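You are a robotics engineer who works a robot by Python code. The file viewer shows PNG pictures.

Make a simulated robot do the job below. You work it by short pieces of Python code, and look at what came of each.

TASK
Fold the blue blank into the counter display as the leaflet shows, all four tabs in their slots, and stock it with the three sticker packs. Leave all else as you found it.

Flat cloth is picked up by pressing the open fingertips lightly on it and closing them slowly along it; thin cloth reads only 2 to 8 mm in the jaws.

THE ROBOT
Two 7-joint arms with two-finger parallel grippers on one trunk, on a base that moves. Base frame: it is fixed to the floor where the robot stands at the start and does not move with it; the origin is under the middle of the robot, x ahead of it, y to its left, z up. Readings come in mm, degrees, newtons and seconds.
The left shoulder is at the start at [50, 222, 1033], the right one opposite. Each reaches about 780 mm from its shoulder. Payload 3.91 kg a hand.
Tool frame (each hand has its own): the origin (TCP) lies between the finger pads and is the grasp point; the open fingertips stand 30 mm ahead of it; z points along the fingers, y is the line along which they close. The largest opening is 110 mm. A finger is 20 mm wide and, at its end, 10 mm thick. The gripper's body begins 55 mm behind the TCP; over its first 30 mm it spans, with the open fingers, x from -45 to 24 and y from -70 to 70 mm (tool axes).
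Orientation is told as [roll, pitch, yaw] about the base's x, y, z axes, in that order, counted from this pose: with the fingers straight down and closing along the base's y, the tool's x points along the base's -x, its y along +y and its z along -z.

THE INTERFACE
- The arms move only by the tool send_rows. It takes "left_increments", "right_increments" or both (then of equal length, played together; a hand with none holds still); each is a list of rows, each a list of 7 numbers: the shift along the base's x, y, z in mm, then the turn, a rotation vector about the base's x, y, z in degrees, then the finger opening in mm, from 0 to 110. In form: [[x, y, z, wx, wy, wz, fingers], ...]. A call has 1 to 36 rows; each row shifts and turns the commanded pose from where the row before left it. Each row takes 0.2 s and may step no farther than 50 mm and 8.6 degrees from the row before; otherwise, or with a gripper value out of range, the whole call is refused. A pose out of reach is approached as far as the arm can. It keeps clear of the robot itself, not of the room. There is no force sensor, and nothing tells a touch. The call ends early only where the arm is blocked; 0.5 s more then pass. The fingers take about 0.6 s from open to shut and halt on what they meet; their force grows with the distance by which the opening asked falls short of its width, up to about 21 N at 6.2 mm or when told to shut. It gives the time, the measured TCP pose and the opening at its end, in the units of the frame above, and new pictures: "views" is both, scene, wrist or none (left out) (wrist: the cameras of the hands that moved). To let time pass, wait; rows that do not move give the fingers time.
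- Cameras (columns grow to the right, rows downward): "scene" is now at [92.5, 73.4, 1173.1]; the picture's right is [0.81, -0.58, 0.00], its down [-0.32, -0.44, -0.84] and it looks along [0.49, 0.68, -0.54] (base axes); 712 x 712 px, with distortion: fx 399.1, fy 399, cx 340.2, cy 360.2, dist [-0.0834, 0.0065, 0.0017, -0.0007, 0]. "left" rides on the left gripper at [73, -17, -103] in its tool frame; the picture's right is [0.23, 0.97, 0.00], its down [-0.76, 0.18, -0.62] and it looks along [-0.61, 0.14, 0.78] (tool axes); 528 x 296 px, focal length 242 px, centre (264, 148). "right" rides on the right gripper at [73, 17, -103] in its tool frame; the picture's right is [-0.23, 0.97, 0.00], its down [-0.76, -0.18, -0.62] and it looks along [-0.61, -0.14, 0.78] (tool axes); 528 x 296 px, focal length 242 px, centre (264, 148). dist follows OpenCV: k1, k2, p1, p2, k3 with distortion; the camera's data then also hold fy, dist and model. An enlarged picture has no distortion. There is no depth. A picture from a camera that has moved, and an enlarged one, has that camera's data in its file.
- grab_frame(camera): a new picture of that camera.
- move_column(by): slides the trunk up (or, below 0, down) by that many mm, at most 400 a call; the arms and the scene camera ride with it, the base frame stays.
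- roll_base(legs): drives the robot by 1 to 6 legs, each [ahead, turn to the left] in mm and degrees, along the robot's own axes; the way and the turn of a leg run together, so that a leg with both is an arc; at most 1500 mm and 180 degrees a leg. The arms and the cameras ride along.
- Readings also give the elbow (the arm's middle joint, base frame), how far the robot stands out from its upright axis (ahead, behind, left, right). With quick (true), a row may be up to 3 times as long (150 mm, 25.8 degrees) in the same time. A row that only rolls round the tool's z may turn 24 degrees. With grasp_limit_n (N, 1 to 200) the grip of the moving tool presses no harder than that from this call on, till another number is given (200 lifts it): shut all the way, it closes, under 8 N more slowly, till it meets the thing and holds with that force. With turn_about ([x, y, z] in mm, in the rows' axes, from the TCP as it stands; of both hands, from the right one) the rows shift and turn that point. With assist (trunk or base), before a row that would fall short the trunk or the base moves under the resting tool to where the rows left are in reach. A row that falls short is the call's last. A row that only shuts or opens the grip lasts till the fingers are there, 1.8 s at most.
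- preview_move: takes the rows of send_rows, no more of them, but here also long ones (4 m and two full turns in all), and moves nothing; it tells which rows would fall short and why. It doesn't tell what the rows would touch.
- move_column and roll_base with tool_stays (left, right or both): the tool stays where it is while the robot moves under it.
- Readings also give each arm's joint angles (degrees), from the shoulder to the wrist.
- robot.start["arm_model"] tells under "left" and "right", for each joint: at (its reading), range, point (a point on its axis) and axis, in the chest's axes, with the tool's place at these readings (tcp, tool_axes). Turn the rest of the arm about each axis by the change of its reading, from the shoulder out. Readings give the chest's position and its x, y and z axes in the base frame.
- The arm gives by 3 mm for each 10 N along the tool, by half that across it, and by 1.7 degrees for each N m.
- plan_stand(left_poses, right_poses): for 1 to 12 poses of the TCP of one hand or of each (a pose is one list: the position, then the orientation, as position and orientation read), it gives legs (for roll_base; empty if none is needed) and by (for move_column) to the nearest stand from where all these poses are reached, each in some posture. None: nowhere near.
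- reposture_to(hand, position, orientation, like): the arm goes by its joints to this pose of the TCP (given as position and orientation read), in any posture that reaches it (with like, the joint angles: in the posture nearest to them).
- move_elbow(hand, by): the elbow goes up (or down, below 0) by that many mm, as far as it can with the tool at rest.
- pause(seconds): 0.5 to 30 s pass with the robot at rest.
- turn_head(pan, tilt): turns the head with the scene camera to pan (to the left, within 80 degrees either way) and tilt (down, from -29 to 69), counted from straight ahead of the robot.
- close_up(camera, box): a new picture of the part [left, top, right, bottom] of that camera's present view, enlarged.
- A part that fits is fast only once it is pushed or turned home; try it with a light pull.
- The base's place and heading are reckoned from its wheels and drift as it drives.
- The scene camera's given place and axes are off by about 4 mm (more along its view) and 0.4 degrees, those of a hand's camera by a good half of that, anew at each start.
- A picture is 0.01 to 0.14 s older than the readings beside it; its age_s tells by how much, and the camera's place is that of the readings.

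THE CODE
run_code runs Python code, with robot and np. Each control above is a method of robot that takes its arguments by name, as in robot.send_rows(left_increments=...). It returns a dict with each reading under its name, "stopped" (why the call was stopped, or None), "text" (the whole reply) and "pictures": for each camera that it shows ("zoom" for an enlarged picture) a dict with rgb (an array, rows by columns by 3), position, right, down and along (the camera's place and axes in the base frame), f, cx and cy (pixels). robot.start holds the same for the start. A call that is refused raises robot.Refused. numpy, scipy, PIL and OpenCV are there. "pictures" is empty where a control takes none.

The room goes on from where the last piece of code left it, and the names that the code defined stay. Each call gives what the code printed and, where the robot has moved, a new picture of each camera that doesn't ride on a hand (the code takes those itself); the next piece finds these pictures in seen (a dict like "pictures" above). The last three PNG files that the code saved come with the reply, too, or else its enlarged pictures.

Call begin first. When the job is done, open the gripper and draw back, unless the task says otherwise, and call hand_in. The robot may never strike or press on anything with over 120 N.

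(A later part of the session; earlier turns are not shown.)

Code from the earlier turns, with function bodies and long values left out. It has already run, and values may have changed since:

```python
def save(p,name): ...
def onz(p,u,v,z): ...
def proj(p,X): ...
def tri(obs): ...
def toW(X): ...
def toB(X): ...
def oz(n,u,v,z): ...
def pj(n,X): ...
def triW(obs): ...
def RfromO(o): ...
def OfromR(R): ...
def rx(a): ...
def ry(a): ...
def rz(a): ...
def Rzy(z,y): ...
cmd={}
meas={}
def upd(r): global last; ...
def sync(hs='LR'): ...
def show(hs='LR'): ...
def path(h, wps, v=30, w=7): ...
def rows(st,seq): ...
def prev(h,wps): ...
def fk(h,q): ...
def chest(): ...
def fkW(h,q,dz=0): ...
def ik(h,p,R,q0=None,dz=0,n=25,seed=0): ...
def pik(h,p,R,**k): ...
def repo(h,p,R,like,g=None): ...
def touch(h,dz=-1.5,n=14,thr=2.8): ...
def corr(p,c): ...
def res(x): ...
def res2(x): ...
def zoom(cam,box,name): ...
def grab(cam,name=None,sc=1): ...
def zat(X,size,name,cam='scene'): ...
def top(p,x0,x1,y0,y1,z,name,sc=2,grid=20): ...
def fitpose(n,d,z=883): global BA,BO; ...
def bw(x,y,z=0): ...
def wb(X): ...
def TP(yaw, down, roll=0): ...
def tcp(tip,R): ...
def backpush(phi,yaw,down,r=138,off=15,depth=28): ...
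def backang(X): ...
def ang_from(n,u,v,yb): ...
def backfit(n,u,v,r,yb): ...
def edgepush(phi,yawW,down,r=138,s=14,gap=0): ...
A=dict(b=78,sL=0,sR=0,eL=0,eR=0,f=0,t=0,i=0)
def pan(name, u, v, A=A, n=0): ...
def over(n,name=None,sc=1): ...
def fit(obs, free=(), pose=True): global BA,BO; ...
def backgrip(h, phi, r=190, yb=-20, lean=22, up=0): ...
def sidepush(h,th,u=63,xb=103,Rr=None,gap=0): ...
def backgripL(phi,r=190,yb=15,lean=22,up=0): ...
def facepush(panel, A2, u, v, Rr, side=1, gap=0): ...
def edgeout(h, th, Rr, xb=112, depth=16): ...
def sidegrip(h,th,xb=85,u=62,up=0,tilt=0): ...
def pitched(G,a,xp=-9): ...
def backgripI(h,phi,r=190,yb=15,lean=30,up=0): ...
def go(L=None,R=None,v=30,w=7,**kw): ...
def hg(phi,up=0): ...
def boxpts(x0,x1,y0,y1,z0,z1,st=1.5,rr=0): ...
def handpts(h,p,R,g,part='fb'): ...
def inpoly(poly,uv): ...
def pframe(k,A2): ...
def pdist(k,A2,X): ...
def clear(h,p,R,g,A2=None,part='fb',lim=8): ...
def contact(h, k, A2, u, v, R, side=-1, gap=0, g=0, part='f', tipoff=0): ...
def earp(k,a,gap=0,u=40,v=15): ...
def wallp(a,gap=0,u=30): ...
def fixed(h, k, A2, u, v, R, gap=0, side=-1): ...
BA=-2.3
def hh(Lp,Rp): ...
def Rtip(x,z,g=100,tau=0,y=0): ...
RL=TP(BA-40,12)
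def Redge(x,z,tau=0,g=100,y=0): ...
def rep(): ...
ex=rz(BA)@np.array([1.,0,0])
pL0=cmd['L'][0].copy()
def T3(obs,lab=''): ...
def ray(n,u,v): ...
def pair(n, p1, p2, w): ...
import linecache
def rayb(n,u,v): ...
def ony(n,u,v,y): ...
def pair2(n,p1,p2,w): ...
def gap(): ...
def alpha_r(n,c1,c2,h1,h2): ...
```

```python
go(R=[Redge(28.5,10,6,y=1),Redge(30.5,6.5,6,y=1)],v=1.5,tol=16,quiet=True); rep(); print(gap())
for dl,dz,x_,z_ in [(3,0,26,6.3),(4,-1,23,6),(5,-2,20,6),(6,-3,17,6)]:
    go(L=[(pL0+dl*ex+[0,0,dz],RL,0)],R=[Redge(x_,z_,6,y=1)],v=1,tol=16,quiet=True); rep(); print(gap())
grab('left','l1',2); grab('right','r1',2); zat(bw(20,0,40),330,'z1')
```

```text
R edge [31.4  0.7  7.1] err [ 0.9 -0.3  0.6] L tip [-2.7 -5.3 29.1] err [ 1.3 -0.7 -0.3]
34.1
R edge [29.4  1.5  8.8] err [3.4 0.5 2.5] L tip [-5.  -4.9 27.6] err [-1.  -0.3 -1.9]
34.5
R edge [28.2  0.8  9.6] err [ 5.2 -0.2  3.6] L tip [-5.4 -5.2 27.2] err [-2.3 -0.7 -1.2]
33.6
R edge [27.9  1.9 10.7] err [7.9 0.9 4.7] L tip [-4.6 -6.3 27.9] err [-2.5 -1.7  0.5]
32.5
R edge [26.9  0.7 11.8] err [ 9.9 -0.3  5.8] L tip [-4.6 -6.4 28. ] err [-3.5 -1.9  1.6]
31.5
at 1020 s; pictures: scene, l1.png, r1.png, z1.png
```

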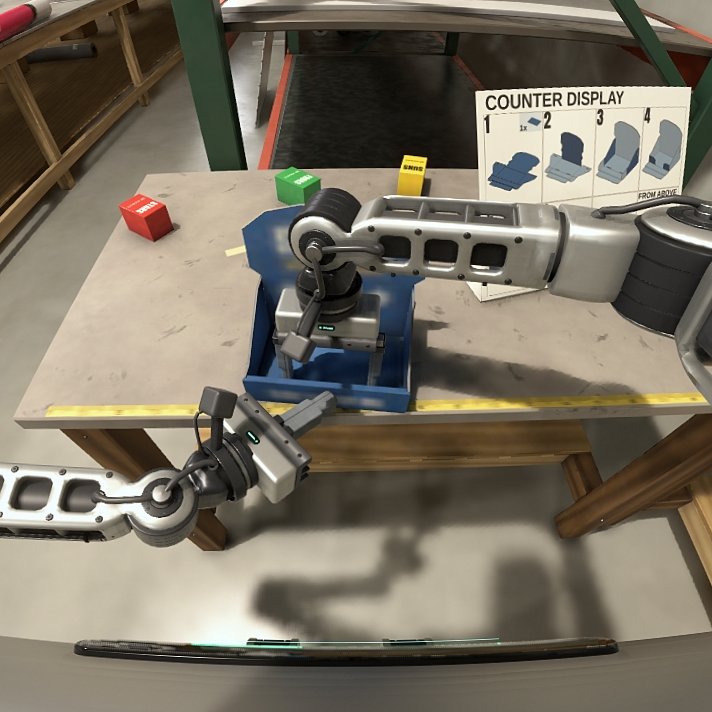

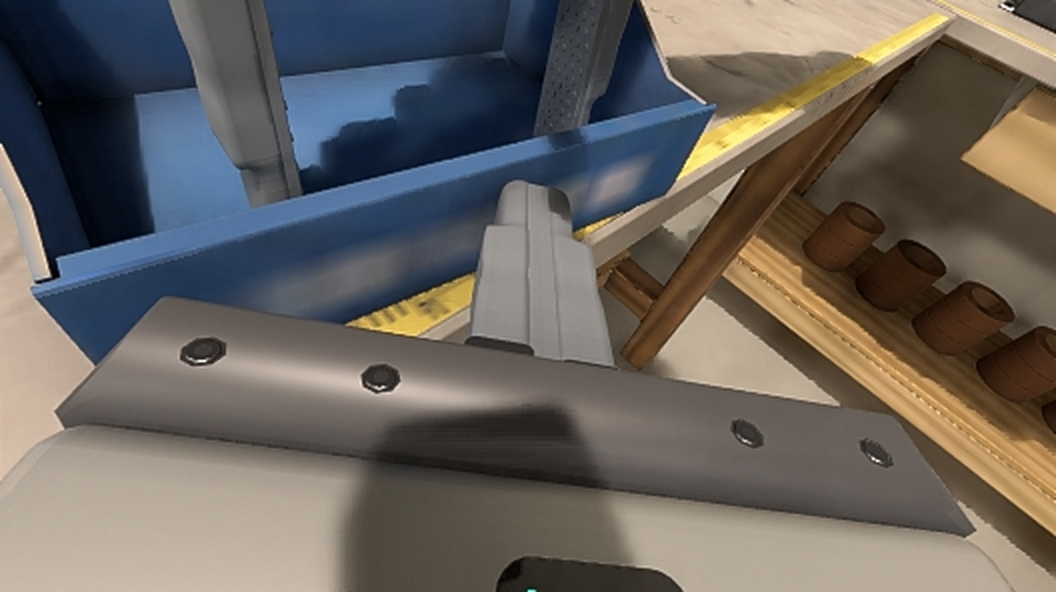

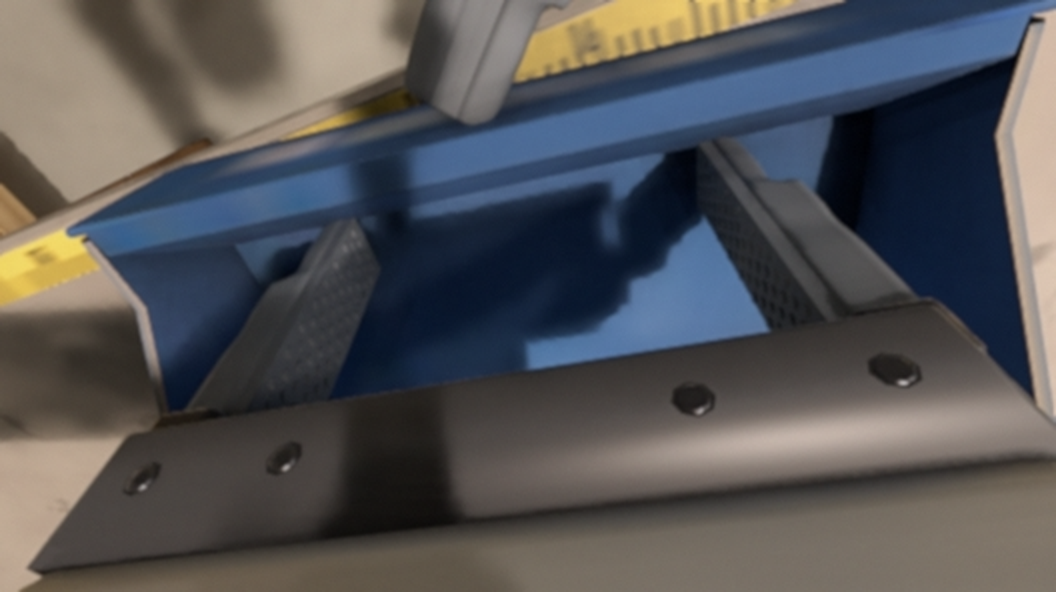

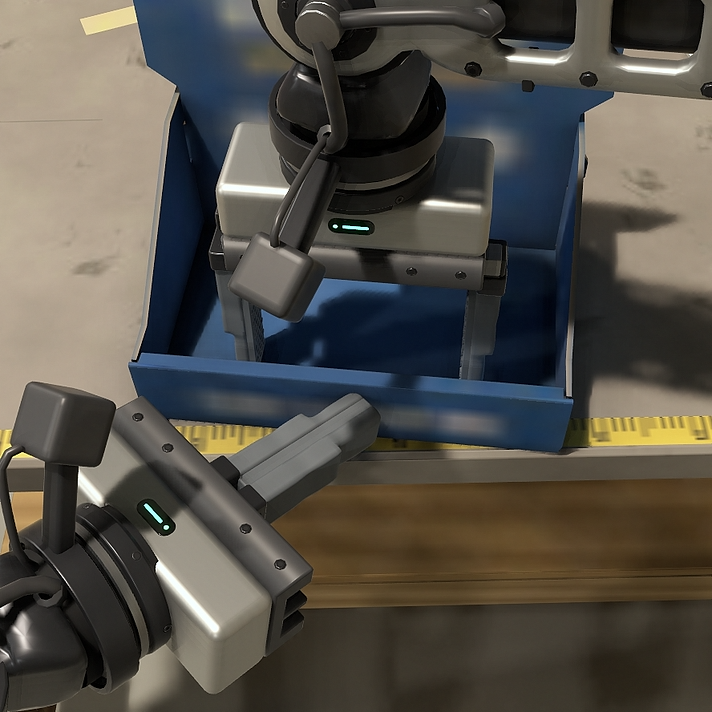

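```python
show()
alpha_r('r1',(434,55),(116,122.5),(505,29),(55,128))
r=robot.pause(seconds=6); upd(r); rep(); print(gap()); print(r['text'])
print({k:v for k,v in robot.start.items() if k not in('pictures','text','arm_model')}.keys())
```

```text
L p [405.9  30.  914.8] err [-3.5 -1.3  1.7] rerr [ 0.1  0.2 -0.5] g 0.2 q [42, 49, -99, 122, -55, -38, -78] elb [ 243.  432. 1054.]
R p [468.6  11.4 921.5] err [ 9.2 -1.3  6. ] rerr [-0.  -1.2 -0.3] g 99.6 q [77, 11, -93, 85, -98, 84, -100] elb [ 387. -261. 1145.]
corner [22.1  0.5 12.8] hinge [ 5.5  1.4 48. ] alpha 25.4
R edge [26.3  0.3 11.8] err [ 9.3 -0.7  5.8] L tip [-5.  -6.6 27.7] err [-3.9 -2.   1.3]
31.2
t: 1025.7
left_position: [267.8, 473.5, 914.6]
left_orientation: [0.3, 77.7, 151.3]
left_gripper_width: 0.2
left_joint angles: [41.9, 49.1, -99.0, 122.5, -55.3, -37.8, -77.7]
left_elbow: [-8.6, 808.4, 1053.6]
right_position: [333.0, 474.3, 921.5]
right_orientation: [0.1, 4.9, 11.3]
right_gripper_width: 99.6
right_joint angles: [77.0, 10.8, -92.7, 84.6, -97.4, 84.5, -100.0]
right_elbow: [337.9, 190.3, 1145.4]
trunk travel left (down, up): [-455.0, 27.0]
robot x, y, heading: [-63.6, 338.3, 17.0]
stands out: [476.0, 293.0, 497.0, 315.0]
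chest position: [-61.4, 339.8, 1212.7]
chest axes: [[0.9561, 0.2932, 0.0005], [-0.2932, 0.9561, -0.0001], [-0.0005, 0.0, 1.0]]
head pan, tilt: [0.0, 52.0]
dict_keys(['stopped', 't', 'left_position', 'left_orientation', 'left_gripper_width', 'left_joint angles', 'left_elbow', 'right_position', 'right_orientation', 'right_gripper_width', 'right_joint angles', 'right_elbow', 'trunk travel left (down, up)', 'robot x, y, heading', 'stands out', 'chest position', 'chest axes', 'head pan, tilt'])
at 1026 s; pictures: scene
```

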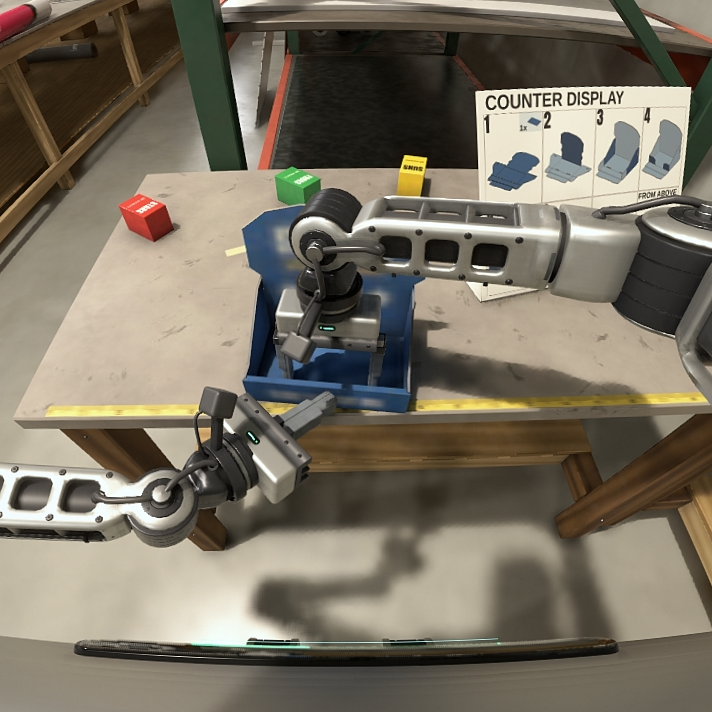

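```python
for dl,dz,x_,z_ in [(7.5,-2.5,15.5,5.8),(9,-2,14,5.5),(10.5,-2,12.5,5.2),(12,-2,11,5)]:
    go(L=[(pL0+dl*ex+[0,0,dz],RL,0)],R=[Redge(x_,z_,6,y=1)],v=0.75,tol=22,quiet=True); rep(); print(gap())
    if np.linalg.norm(meas['R'][0]-cmd['R'][0])>18 or gap()<22: break
grab('left','l1',2); grab('right','r1',2); zat(bw(20,0,40),330,'z1')
```

```text
R edge [23.8 -1.1 11.5] err [ 8.3 -2.1  5.7] L tip [-4.8 -6.6 27.8] err [-5.2 -2.   0.9]
28.6
R edge [23.7 -0.8 11.6] err [ 9.7 -1.8  6.1] L tip [-4.6 -6.7 27.8] err [-6.5 -2.1  0.4]
28.2
R edge [23.3  0.8 12.6] err [10.8 -0.2  7.4] L tip [-4.8 -6.4 28. ] err [-8.2 -1.8  0.6]
28.1
R edge [23.4  0.8 12.4] err [12.4 -0.2  7.4] L tip [-4.7 -6.5 28. ] err [-9.6 -2.   0.6]
28.1
at 1029 s; pictures: scene, l1.png, r1.png, z1.png
```

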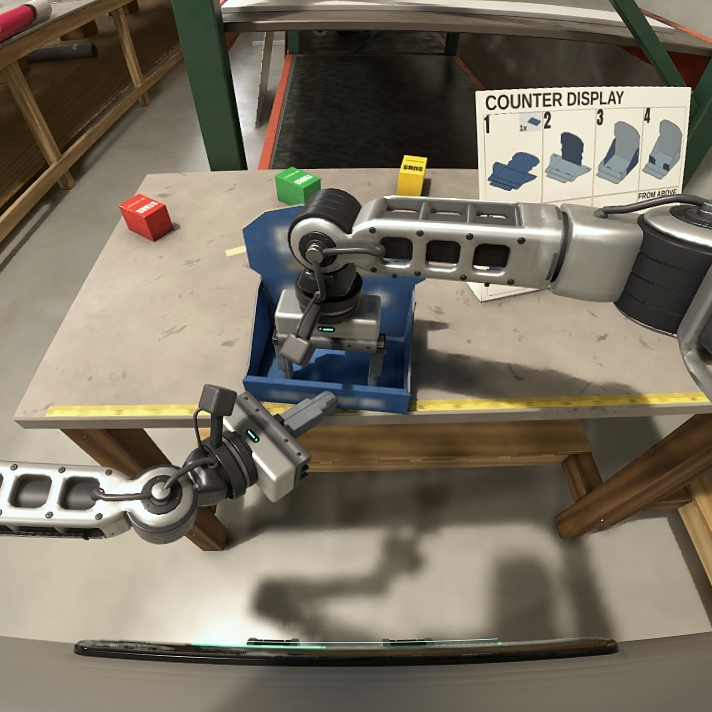

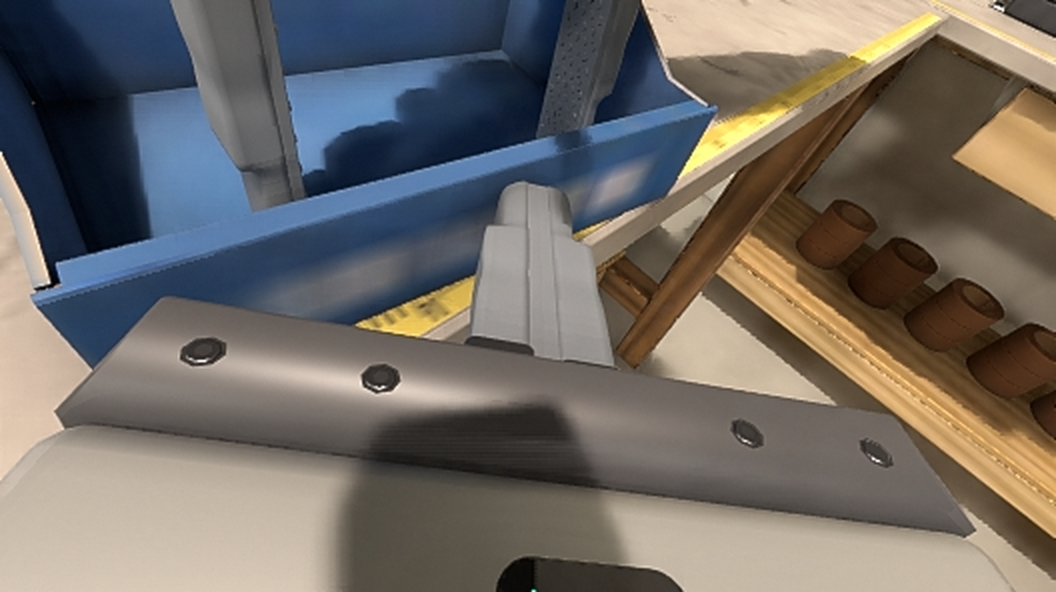

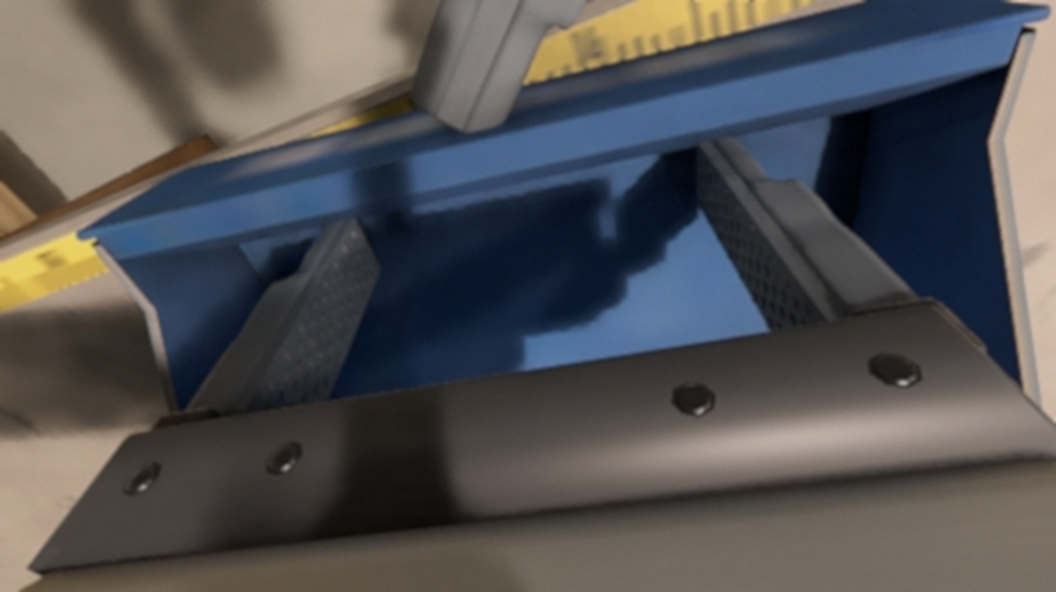

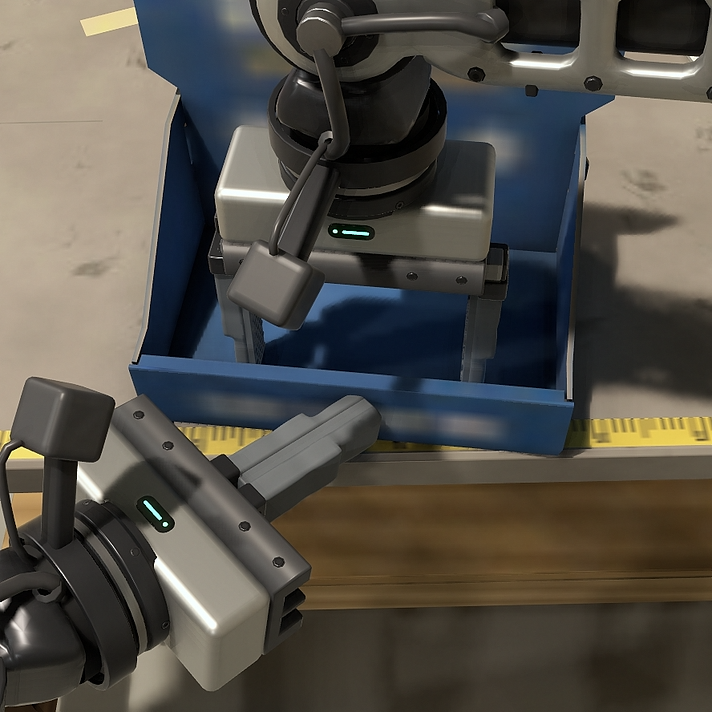

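```python
for z_ in (6,7,8,9,10,11):
    go(R=[Redge(11,z_,6,y=1)],v=0.5,tol=22,quiet=True); rep(); print(gap())
    if gap()<22: break
grab('right','r1',2)
```

```text
R edge [23.1  0.8 12.6] err [12.1 -0.2  6.6] L tip [-4.7 -6.5 28. ] err [-9.6 -1.9  0.6]
27.8
R edge [22.3  0.4 15.3] err [11.3 -0.6  8.3] L tip [-4.7 -6.6 28. ] err [-9.6 -2.   0.6]
27.0
R edge [22.1  0.3 15.5] err [11.1 -0.7  7.5] L tip [-4.8 -6.6 28. ] err [-9.7 -2.   0.6]
26.9
R edge [21.1  0.9 15.1] err [10.1 -0.1  6.1] L tip [-4.8 -6.6 28. ] err [-9.7 -2.   0.6]
25.9
R edge [21.   0.5 16.4] err [10.  -0.5  6.4] L tip [-4.9 -6.5 28. ] err [-9.8 -2.   0.6]
25.8
R edge [21.9  0.7 18.6] err [10.9 -0.3  7.6] L tip [-4.9 -6.6 28. ] err [-9.8 -2.1  0.6]
26.8
at 1033 s; pictures: scene, r1.png
```

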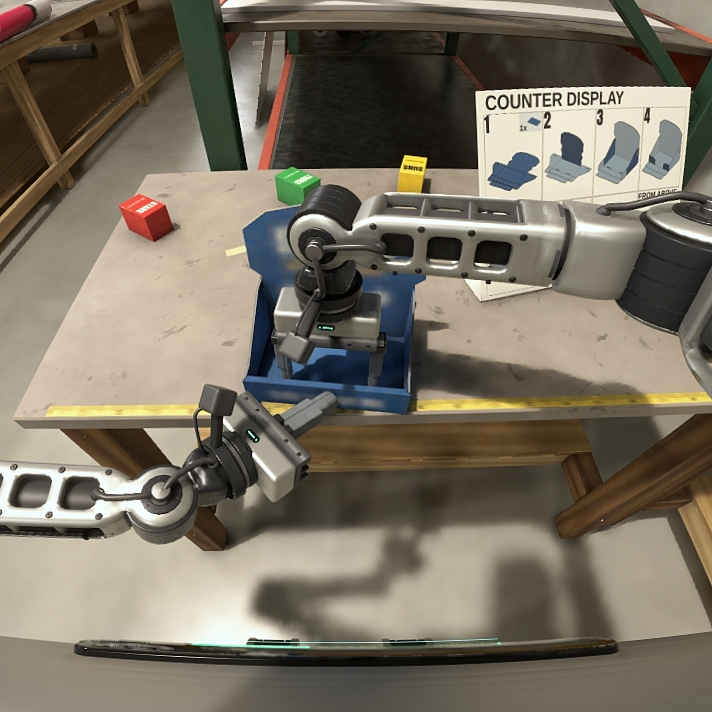

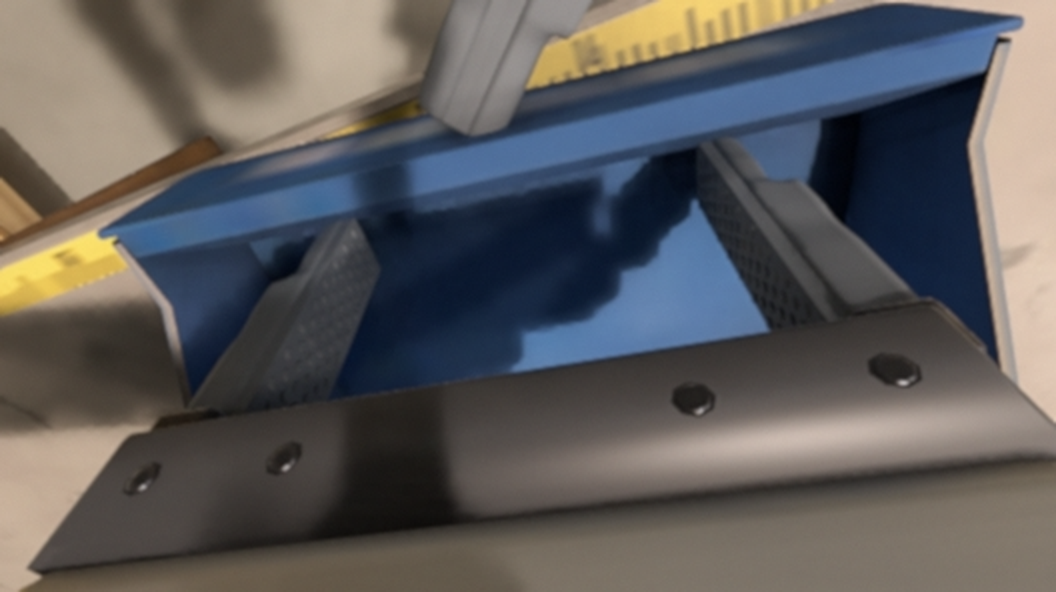

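```python
go(L=[(pL0+5*ex,RL,0)],R=[Redge(22,14,6,y=1)],v=2,tol=22,quiet=True); rep(); print(gap())
go(R=[Redge(30,14,6,y=1)],v=2,tol=22,quiet=True); rep()
grab('right','r1',2)
go(R=[Redge(42,16,3,y=1),Redge(55,22,0,y=1)],v=3,tol=22,quiet=True); rep()
grab('right','r2',2); grab('left','l1',2)
```

```text
R edge [25.2  0.2 16.2] err [ 3.2 -0.8  2.2] L tip [-3.9 -6.3 26.6] err [-1.8 -1.7 -2.8]
29.1
R edge [31.9  1.4 16.6] err [1.9 0.4 2.6] L tip [-1.8 -5.4 28.1] err [ 0.2 -0.8 -1.3]
R edge [54.8  0.3 23.3] err [-0.2 -0.7  1.3] L tip [-1.6 -5.6 28.1] err [ 0.5 -1.1 -1.3]
at 1038 s; pictures: scene, r1.png, r2.png, l1.png
```

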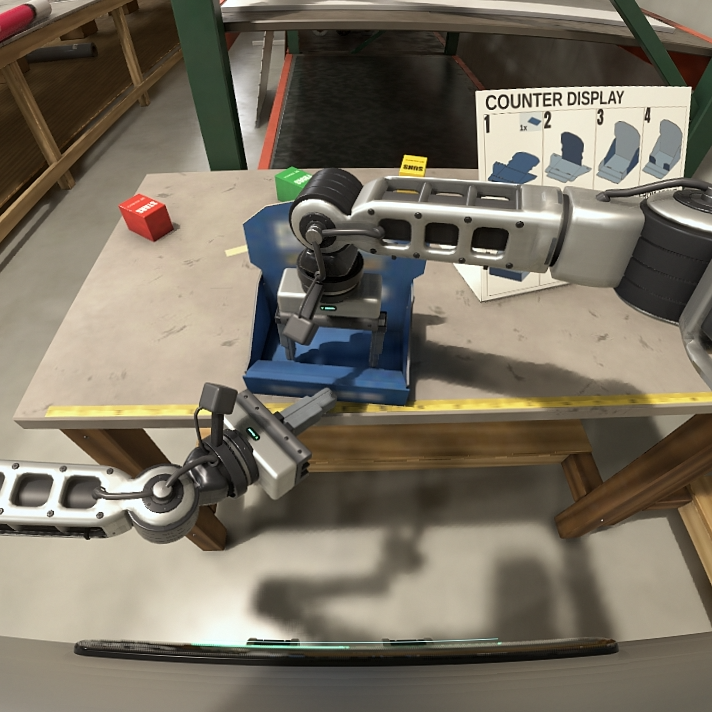

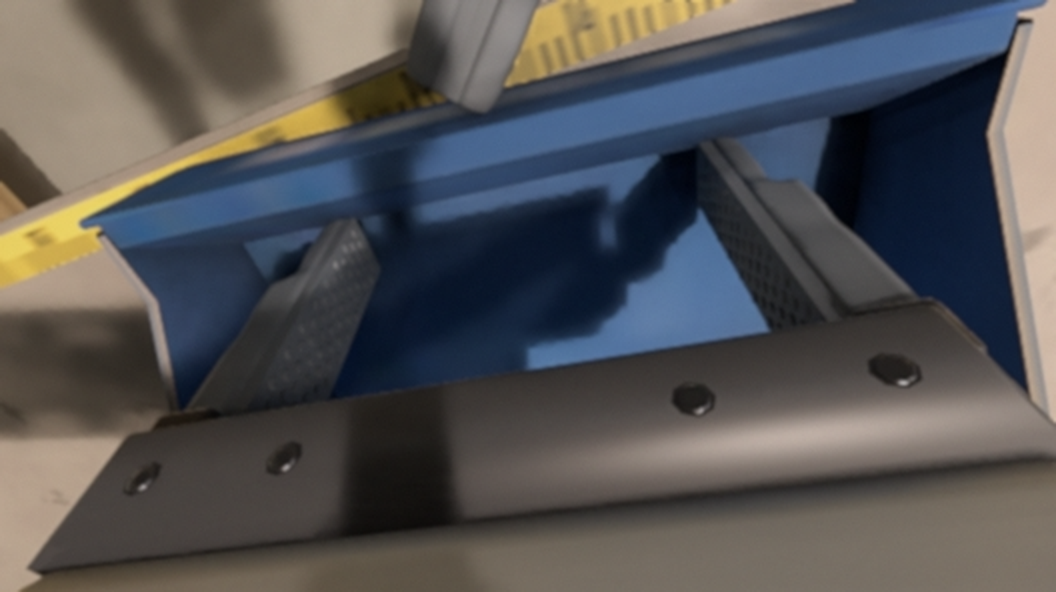

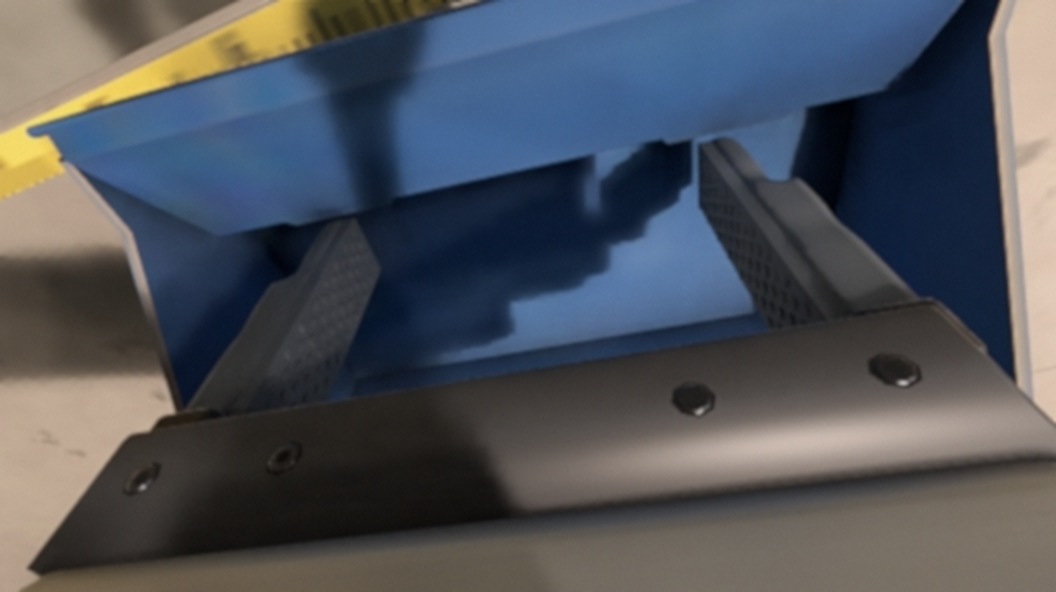

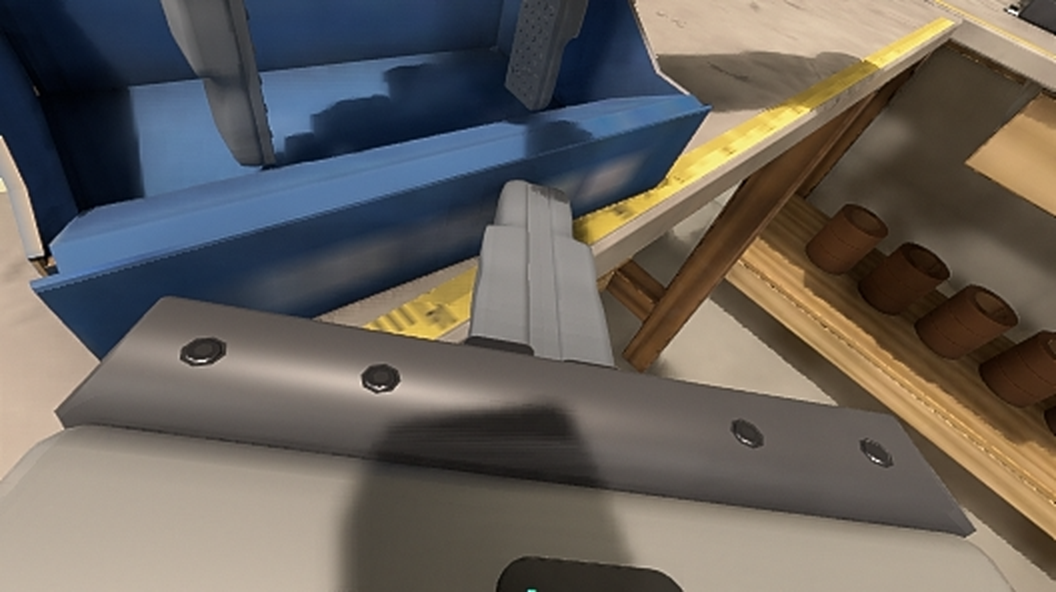

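```python
go(L=[(cmd['L'][0]-25*RL[:,2],RL,0)],R=[Redge(62,30,0,y=1)],v=6)
go(R=[Redge(60,120,0,y=1)],v=20)
go(L=[(np.array([345,150,950.]),TP(-65,12),0),(np.array([420,200,935.]),TP(-92,5),0)],v=25)
zat(bw(40,0,40),330,'z1'); grab('left','l1',2); grab('right','r1',2)
```

```text
L p [391.8  48.4 921.5] err [ 0.4 -0.6  0.2] rerr [ 0.1  0.3 -0.1] g 0.2 q [42, 53, -100, 126, -58, -38, -76] elb [ 230.  447. 1064.]
R p [501.9   9.5 942.2] err [0.8 1.2 1.7] rerr [ 0.1  0.1 -0.1] g 99.6 q [80, 10, -92, 81, -99, 84, -103] elb [ 391. -257. 1163.]
R p [ 500.9    7.2 1032.4] err [ 1.8 -1.3  1.9] rerr [ 0.1  0.1 -0.1] g 99.6 q [88, 11, -86, 84, -92, 93, -101] elb [ 396. -263. 1208.]
L p [420.9 198.9 934.1] err [ 0.9 -1.1 -0.9] rerr [ 0.3  0.2 -0.2] g 0.2 q [82, 60, -133, 88, -164, -67, 37] elb [ 263.  473. 1172.]
at 1043 s; pictures: scene, z1.png, l1.png, r1.png
```

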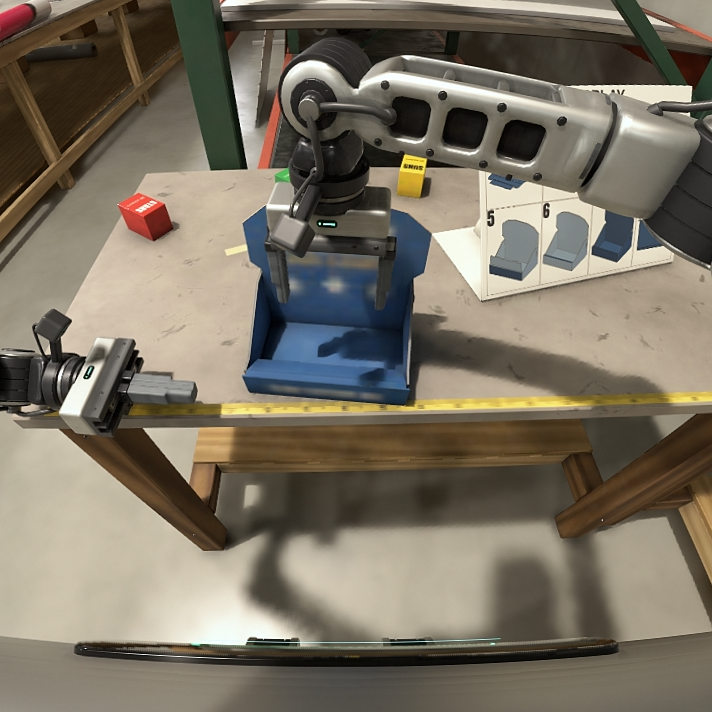

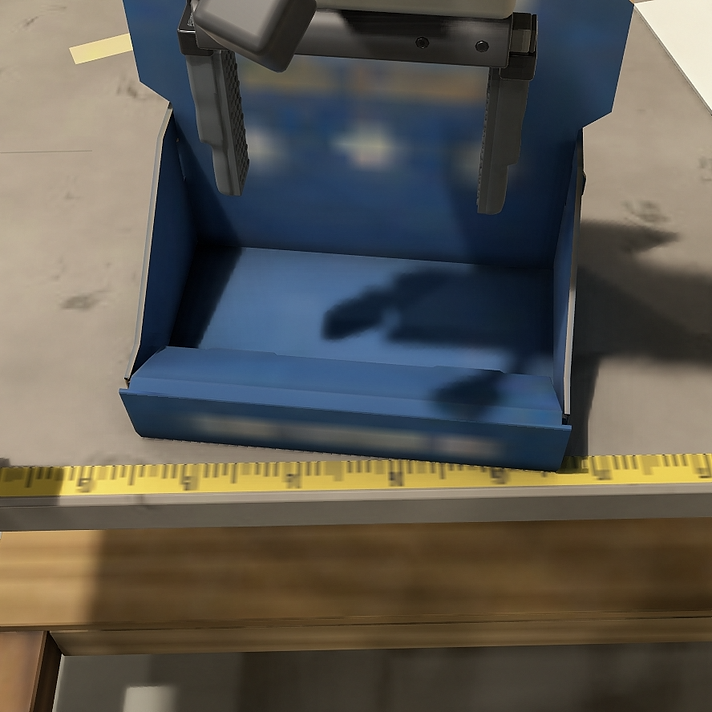

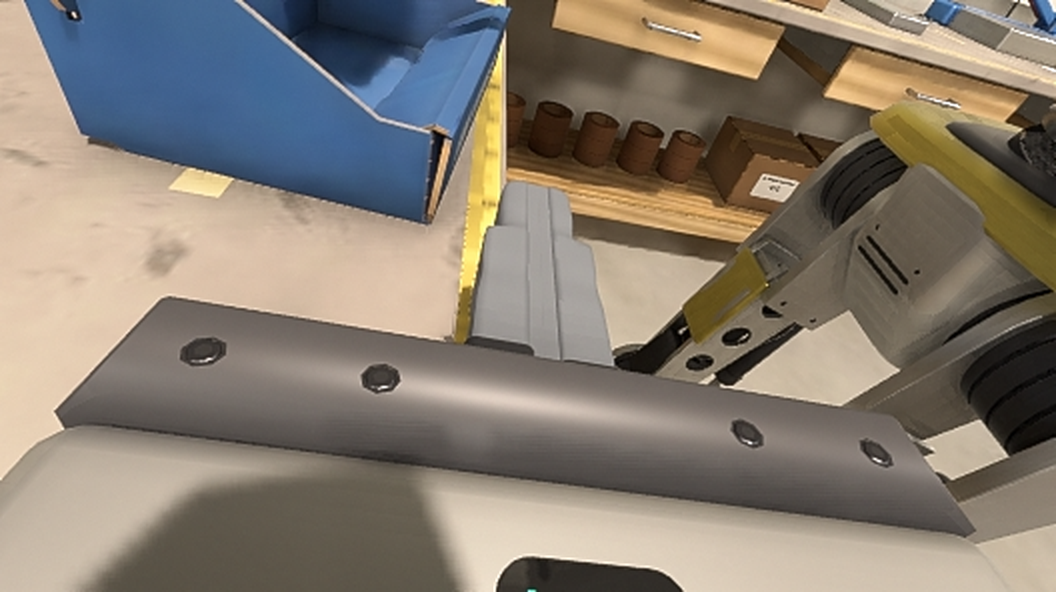

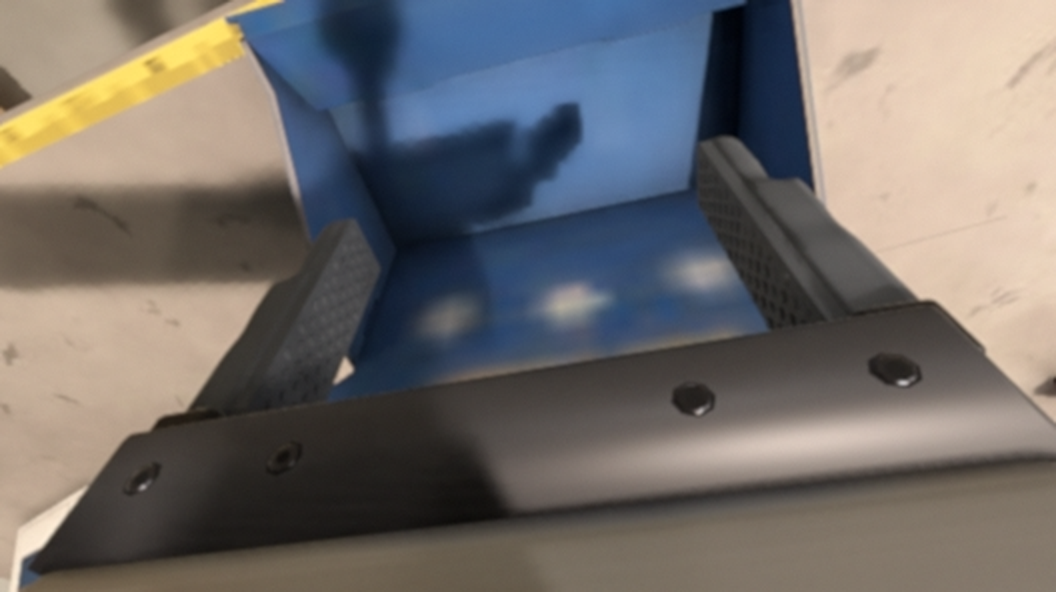

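```python
zoom('left',[150,35,290,114],'l2'); zoom('left',[180,42,268,91],'l3'); zoom('left',[190,0,278,49],'l4')
```

```text
at 1043 s; pictures: l2.png, l3.png, l4.png
```

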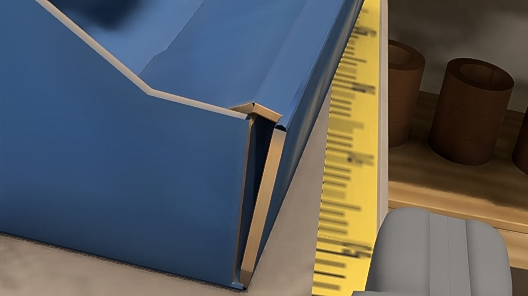

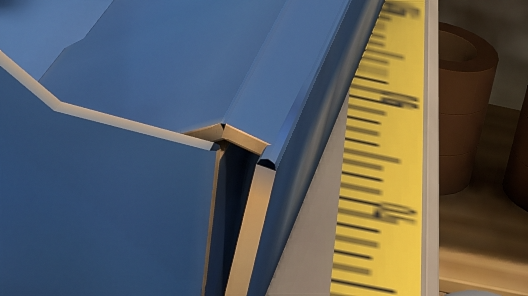

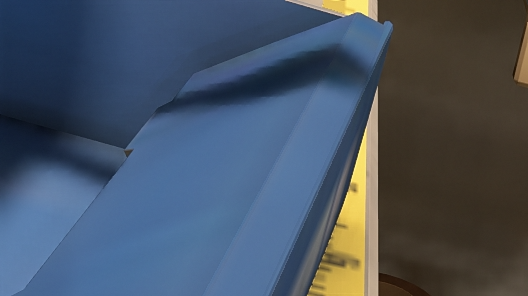

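```python
A.update(f=84,t=78,i=48,sL=90,sR=90)
fit([('z1','f',43,-102,571,426,-1.15),('z1','f',43,102,120,390,-1.15),('z1','f',0,-102,559,469,-1.15),('z1','f',0,102,142,436,-1.15),('z1','b',110,113,140,82),('z1','b',110,-113,612,112),('z1','fl',130,100,197,245),('z1','fl',130,-100,553,268),
('z1','sL',42,3,126,378,0),('z1','sR',42,3,567,414,0),('z1','i',39,95,166,347,-1.15),('z1','i',39,-95,552,376,-1.15)],free=('f','i'),pose=True)
for lab,n,u,v,y in [('t hinge','l3',266,165,102),('i hinge','l3',222,131,98),('strip front','l3',266,148,98),('side top front','l3',214,150,102.15),('f hinge','l2',246,272,102),('side bottom front','l2',233,283,102.15),('side knee','l3',55,110,102.15),('flap mid','l3',192,133,97.6),('flap corner','l3',40,80,95),
  ('R t hinge','l4',388,24,-102),('R i hinge','l4',358,13,-98),('R flap corner','l4',193,74,-95),('R tab out','l4',158,110,-71),('R tab in','l4',124,149,-41)]:
    print(lab,ony(n,u,v,y).round(1))
```

```text
BO [442.6  15.9 880.5] BA -5.91 {'b': 88.4, 'sL': 90, 'sR': 90, 'eL': 86.3, 'eR': 89.0, 'f': 87.0, 't': 78, 'i': 49.5} res [-0.1 -0.2  0.9  0.2 -0.2  1.2 -0.9  0.8  0.5 -0.2 -0.7 -0.9  0.4 -1.9
  0.7 -0.8  0.9  1.2  0.5  0.3 -1.1 -0.1 -1.   0. ]
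t hinge [ -3.3 102.   45.6]
i hinge [ 3.4 98.  46.6]
strip front [-2.5 98.  45.9]
side top front [  3.4 102.2  45.9]
f hinge [  0.2 102.    8.2]
side bottom front [  2.9 102.2   4.3]
side knee [ 23.7 102.2  45.7]
flap mid [ 7.3 97.6 45. ]
flap corner [27.9 95.  45.5]
R t hinge [  -3.6 -102.    45.9]
R i hinge [  3.2 -98.   47.3]
R flap corner [ 38.2 -95.   26.1]
R tab out [ 40.7 -71.   24. ]
R tab in [ 41.  -41.   24.5]
at 1043 s; pictures: none, as the robot has not moved
```

```python
def pinch(h,x,z,g,tau=8,y=None,flip=False):
    s=1 if h=='L' else -1
    y=s*66 if y is None else y
    zt=np.array([-np.sin(np.radians(tau)),0,-np.cos(np.radians(tau))]); u=np.array([np.cos(np.radians(tau)),0,-np.sin(np.radians(tau))])
    xt=np.array([0,s*(-1. if flip else 1.),0]); R_=rz(BA)@np.stack([xt,np.cross(zt,xt),zt],1)
    return (bw(*(np.array([x,y,z])-g/2*u-30*zt)),R_,g)
for h in 'LR':
    w_=pinch(h,24,8,29); print(h,w_[0],clear(h,*w_,lim=14)); pik(h,w_[0],w_[1],n=30)
    w_=pinch(h,37,36,52); print(clear(h,*w_,lim=14))
print(hh(pinch('L',24,8,29),pinch('R',24,8,29)))
show()
```

```text
L [463.1  80.1 920.2] {'sL': 9.9, 'eL': -0.0, 'f': -1.1, 't': -0.9, 'i': -1.1, 'fl': 4.6, 'table': 6.9}
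L margin 33 [82, 27, -99, 95, 89, -82, -27] elb [ 376.  336. 1170.]
L margin 19 [85, 26, -103, 95, -89, 79, 153] elb [ 379.  333. 1184.]
{'f': 10.9, 't': 10.9, 'i': 9.5}
R [449.5 -51.2 920.2] {'sR': 9.9, 'eR': 1.9, 'f': -1.1, 't': -0.9, 'i': -1.1, 'fl': 4.6, 'table': 6.9}
R margin 34 [81, 22, -98, 95, 89, -81, -12] elb [ 378. -320. 1165.]
R margin 6 [99, 17, -121, 95, -75, 63, 166] elb [ 388. -293. 1244.]
R margin 4 [85, 22, -103, 95, -88, 77, 168] elb [ 382. -316. 1183.]
{'f': 10.9, 't': 10.9, 'i': 9.5}
42.0
L p [420.9 198.9 934.1] err [ 0.9 -1.1 -0.9] rerr [ 0.3  0.2 -0.2] g 0.2 q [82, 60, -133, 88, -164, -67, 37] elb [ 263.  473. 1172.]
R p [ 499.9    8.1 1030.3] err [ 0.8 -0.5 -0.2] rerr [ 0.1  0.1 -0.1] g 99.6 q [89, 11, -86, 84, -92, 93, -101] elb [ 395. -261. 1205.]
at 1043 s; pictures: none, as the robot has not moved
```

```python
go(R=[(np.array([470,0,1060.]),None,60),(np.array([380,-170,1080.]),None,52)],L=[(np.array([400,240,990.]),TP(-85,20),0),(np.array([380,250,1060.]),TP(-75,35),0)],v=30)
wR=pinch('R',37,36,52); wL=pinch('L',30,36,52)
oR=pik('R',[380,-170,1070],wR[1],q0=np.array([81, 22, -98, 95, 89, -81, -12.]))
oL=pik('L',[390,230,1060],wL[1],q0=np.array([82, 27, -99, 95, 89, -82, -27.]))
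```

```text
L left hand would fall short: row 1, 2, 3, 4 (row 1: joint 3, 5 at its end (1 is at the shoulder); short by 8.0 mm and 2.0 degrees; another posture of the arm reaches the last pose; with assist the robot looks for a place from which the rows are in reach)
Traceback (most recent call last):
  File "code155", line 1, in <module>
    go(R=[(np.array([470,0,1060.]),None,60),(np.array([380,-170,1080.]),None,52)],L=[(np.array([400,240,990.]),TP(-85,20),0),(np.array([380,250,1060.]),TP(-75,35),0)],v=30)
    ~~^^^^^^^^^^^^^^^^^^^^^^^^^^^^^^^^^^^^^^^^^^^^^^^^^^^^^^^^^^^^^^^^^^^^^^^^^^^^^^^^^^^^^^^^^^^^^^^^^^^^^^^^^^^^^^^^^^^^^^^^^^^^^^^^^^^^^^^^^^^^^^^^^^^^^^^^^^^^^^^^^^^^^^
  File "code94", line 9, in go
    if 'every row is in reach' not in t: print(h,t); raise RuntimeError('preview')
                                                     ^^^^^^^^^^^^^^^^^^^^^^^^^^^^^
RuntimeError: preview
at 1043 s; pictures: scene
```

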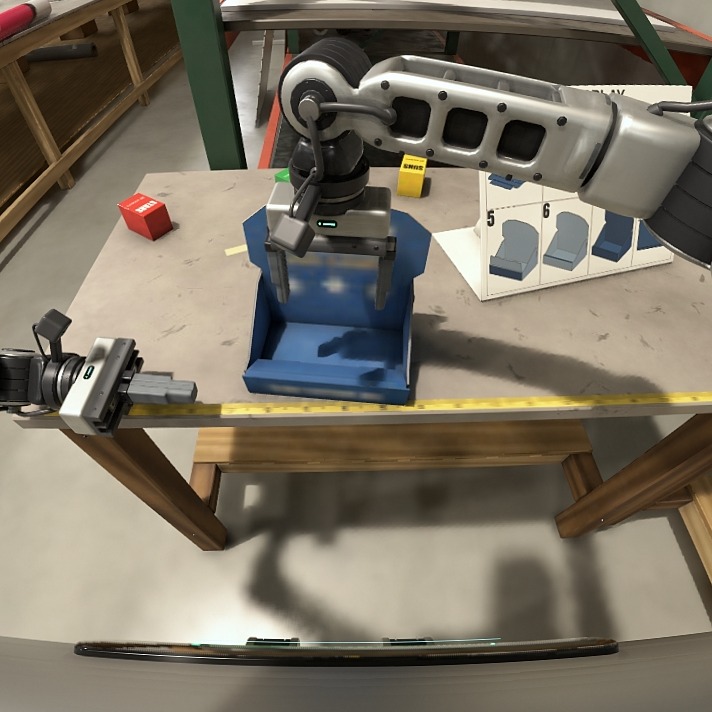

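```python
R0=cmd['L'][1]
prev('L',[(np.array([400,215,990.]),TP(-85,0),0),(np.array([390,230,1060.]),TP(-80,0),0)])
prev('L',[(np.array([400,215,990.]),R0,0),(np.array([390,230,1060.]),R0,0)])
prev('L',[(np.array([400,215,990.]),TP(-75,5),0),(np.array([390,230,1060.]),TP(-60,5),0)])
prev('R',[(np.array([470,0,1060.]),None,60),(np.array([380,-170,1080.]),None,52)])
```

```text
L left hand would fall short: row 2 (row 2: joint 3, 5 at its end (1 is at the shoulder); short by 30.0 mm and 2.0 degrees; another posture of the arm reaches the last pose; with assist the robot looks for a place from which the rows are in reach)
L left hand would fall short: row 2 (row 2: joint 3, 5 at its end (1 is at the shoulder); short by 73.0 mm and 0.0 degrees; another posture of the arm reaches the last pose; with assist the robot looks for a place from which the rows are in reach)
L left hand would fall short: row 2 (row 2: joint 3, 5 at its end (1 is at the shoulder); short by 44.0 mm and 10.0 degrees; another posture of the arm reaches the last pose; with assist the robot looks for a place from which the rows are in reach)
R every row is in reach
at 1043 s; pictures: scene
```

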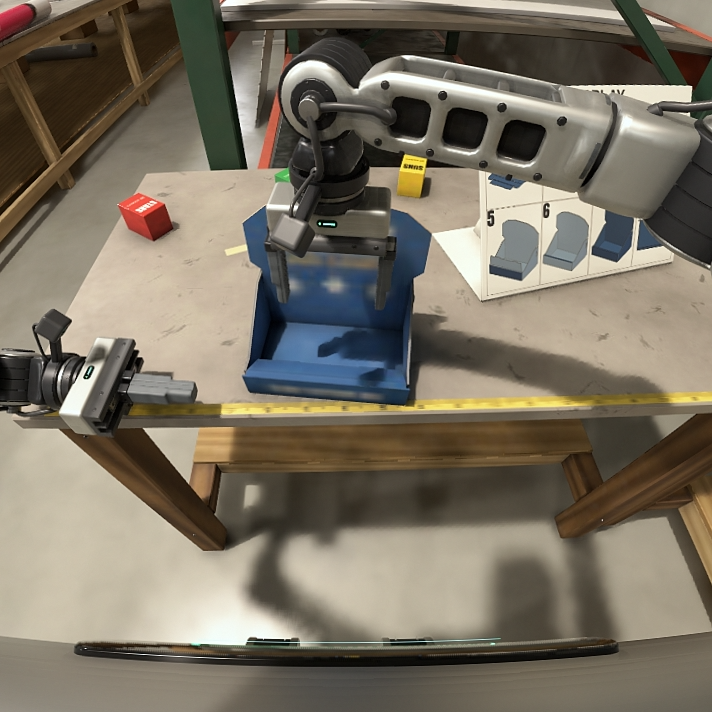

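```python
go(R=[(np.array([470,0,1060.]),None,60),(np.array([380,-170,1080.]),None,52)],v=30)
wp=[(np.array([345,150,950.]),TP(-65,12),0),(np.array([360,130,990.]),TP(-50,14),0),(np.array([380,150,1060.]),TP(-45,20),0)]
prev('L',wp)
go(L=wp,v=25)
```

```text
STOPPED None []
t: 1044.8
left_position: [231.2, 639.2, 934.2]
left_orientation: [2.6, 84.6, 108.1]
left_gripper_width: 0.2
left_joint angles: [81.1, 60.0, -132.5, 88.3, -163.7, -66.6, 37.0]
left_elbow: [-1.3, 851.4, 1175.8]
right_position: [303.5, 276.0, 1081.6]
right_orientation: [0.2, -0.1, 11.5]
right_gripper_width: 52.2
right_joint angles: [91.7, 51.2, -78.7, 128.4, -81.3, 99.0, -96.5]
right_elbow: [309.1, -11.2, 1224.2]
right joints allow a turn about the tool's z of: [270.0, -70.0]
trunk travel left (down, up): [-455.0, 27.0]
robot x, y, heading: [-63.6, 338.2, 17.0]
stands out: [426.0, 293.0, 541.0, 505.0]
chest position: [-60.9, 340.1, 1213.5]
chest axes: [[0.9561, 0.2932, -0.0001], [-0.2932, 0.9561, -0.0001], [0.0001, 0.0001, 1.0]]
head pan, tilt: [0.0, 52.0]
R p [ 380.2 -169.2 1081.6] err [0.2 0.8 1.6] rerr [-56.8  72.6  70.1] g 52.2 q [92, 51, -79, 128, -81, 99, -96] elb [ 299. -445. 1224.]
Traceback (most recent call last):
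  File "code157", line 1, in <module>
    go(R=[(np.array([470,0,1060.]),None,60),(np.array([380,-170,1080.]),None,52)],v=30)
    ~~^^^^^^^^^^^^^^^^^^^^^^^^^^^^^^^^^^^^^^^^^^^^^^^^^^^^^^^^^^^^^^^^^^^^^^^^^^^^^^^^^
  File "code94", line 10, in go
    return _go(L,R,v,w,**kw)
  File "code31", line 15, in go
    print('STOPPED',r['stopped'],extra); print(r['text']); show(''.join(S)); sync(''.join(S)); raise RuntimeError('stopped')
                                                                                               ^^^^^^^^^^^^^^^^^^^^^^^^^^^^^
RuntimeError: stopped
at 1045 s; pictures: scene
```

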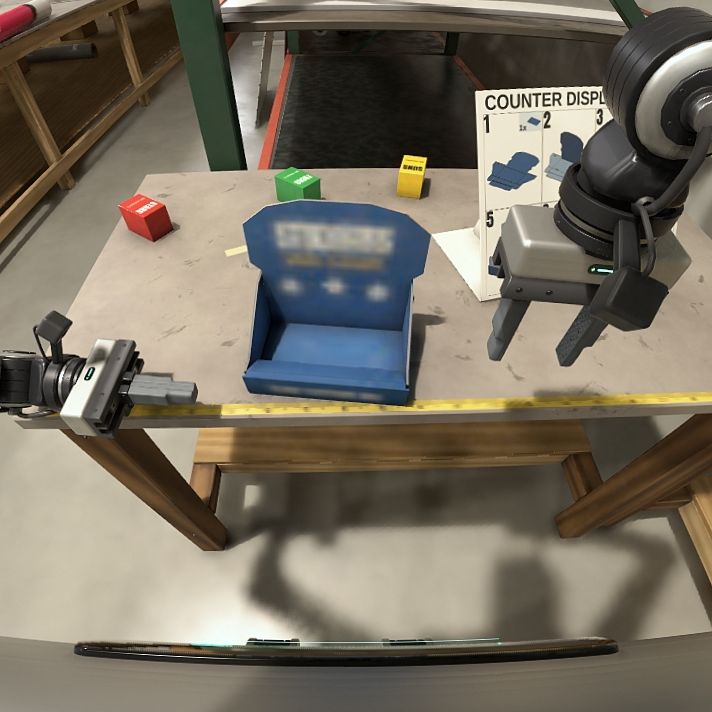

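```python
import types,re
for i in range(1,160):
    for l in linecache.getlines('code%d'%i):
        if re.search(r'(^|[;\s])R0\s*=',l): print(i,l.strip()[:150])
G=globals(); used={}
def names(c):
    s=set(c.co_names)
    for k in c.co_consts:
        if isinstance(k,types.CodeType): s|=names(k)
    return s
for k,f in list(G.items()):
    if isinstance(f,types.FunctionType) and f.__globals__ is G:
        for n_ in names(f.__code__):
            if n_ in G and not callable(G[n_]) and not isinstance(G[n_],types.ModuleType): used.setdefault(n_,[]).append(k)
print({k:v[:3] for k,v in used.items()})
```

```text
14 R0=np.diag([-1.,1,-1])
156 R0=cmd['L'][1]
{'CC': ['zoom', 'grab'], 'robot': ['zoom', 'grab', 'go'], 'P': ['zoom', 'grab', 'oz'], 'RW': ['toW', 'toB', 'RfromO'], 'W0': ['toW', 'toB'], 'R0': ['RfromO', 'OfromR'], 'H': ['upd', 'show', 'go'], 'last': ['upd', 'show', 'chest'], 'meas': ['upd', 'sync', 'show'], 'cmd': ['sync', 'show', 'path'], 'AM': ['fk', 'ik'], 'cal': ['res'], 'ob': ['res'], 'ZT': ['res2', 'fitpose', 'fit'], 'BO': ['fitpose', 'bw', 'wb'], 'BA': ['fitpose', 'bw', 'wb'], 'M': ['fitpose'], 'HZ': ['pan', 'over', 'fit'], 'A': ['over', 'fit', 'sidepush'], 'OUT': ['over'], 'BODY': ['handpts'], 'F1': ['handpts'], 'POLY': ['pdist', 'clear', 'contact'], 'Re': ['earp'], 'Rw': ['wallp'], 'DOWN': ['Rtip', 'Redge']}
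at 1045 s; pictures: none, as the robot has not moved
```

```python
R0=np.diag([-1.,1,-1])
r=robot.pause(seconds=0.5); upd(r); gR=cmd['R'][2]; sync(); cmd['L'][2]=0; cmd['R'][2]=52; show(); print(meas['R'][1].round(2))
wp=[(np.array([345,150,950.]),TP(-65,12),0),(np.array([360,130,990.]),TP(-50,14),0),(np.array([380,150,1060.]),TP(-45,20),0)]
prev('L',wp)
```

```text
L p [420.7 200.7 935.4] err [0. 0. 0.] rerr [0. 0. 0.] g 0.2 q [81, 60, -133, 88, -164, -66, 37] elb [ 264.  475. 1174.]
R p [ 380.1 -169.2 1081.3] err [0. 0. 0.] rerr [0. 0. 0.] g 52.2 q [92, 51, -79, 128, -81, 99, -96] elb [ 302. -443. 1224.]
[[-1.   0.1  0. ]
 [ 0.1  1.   0. ]
 [ 0.   0.  -1. ]]
L left hand would fall short: row 4 (row 4: joint 4 at its end (1 is at the shoulder); short by 58.0 mm and 6.0 degrees; the last pose is in reach with the trunk moved by -250.0 mm; with assist the robot looks for a place from which the rows are in reach)
at 1045 s; pictures: scene
```

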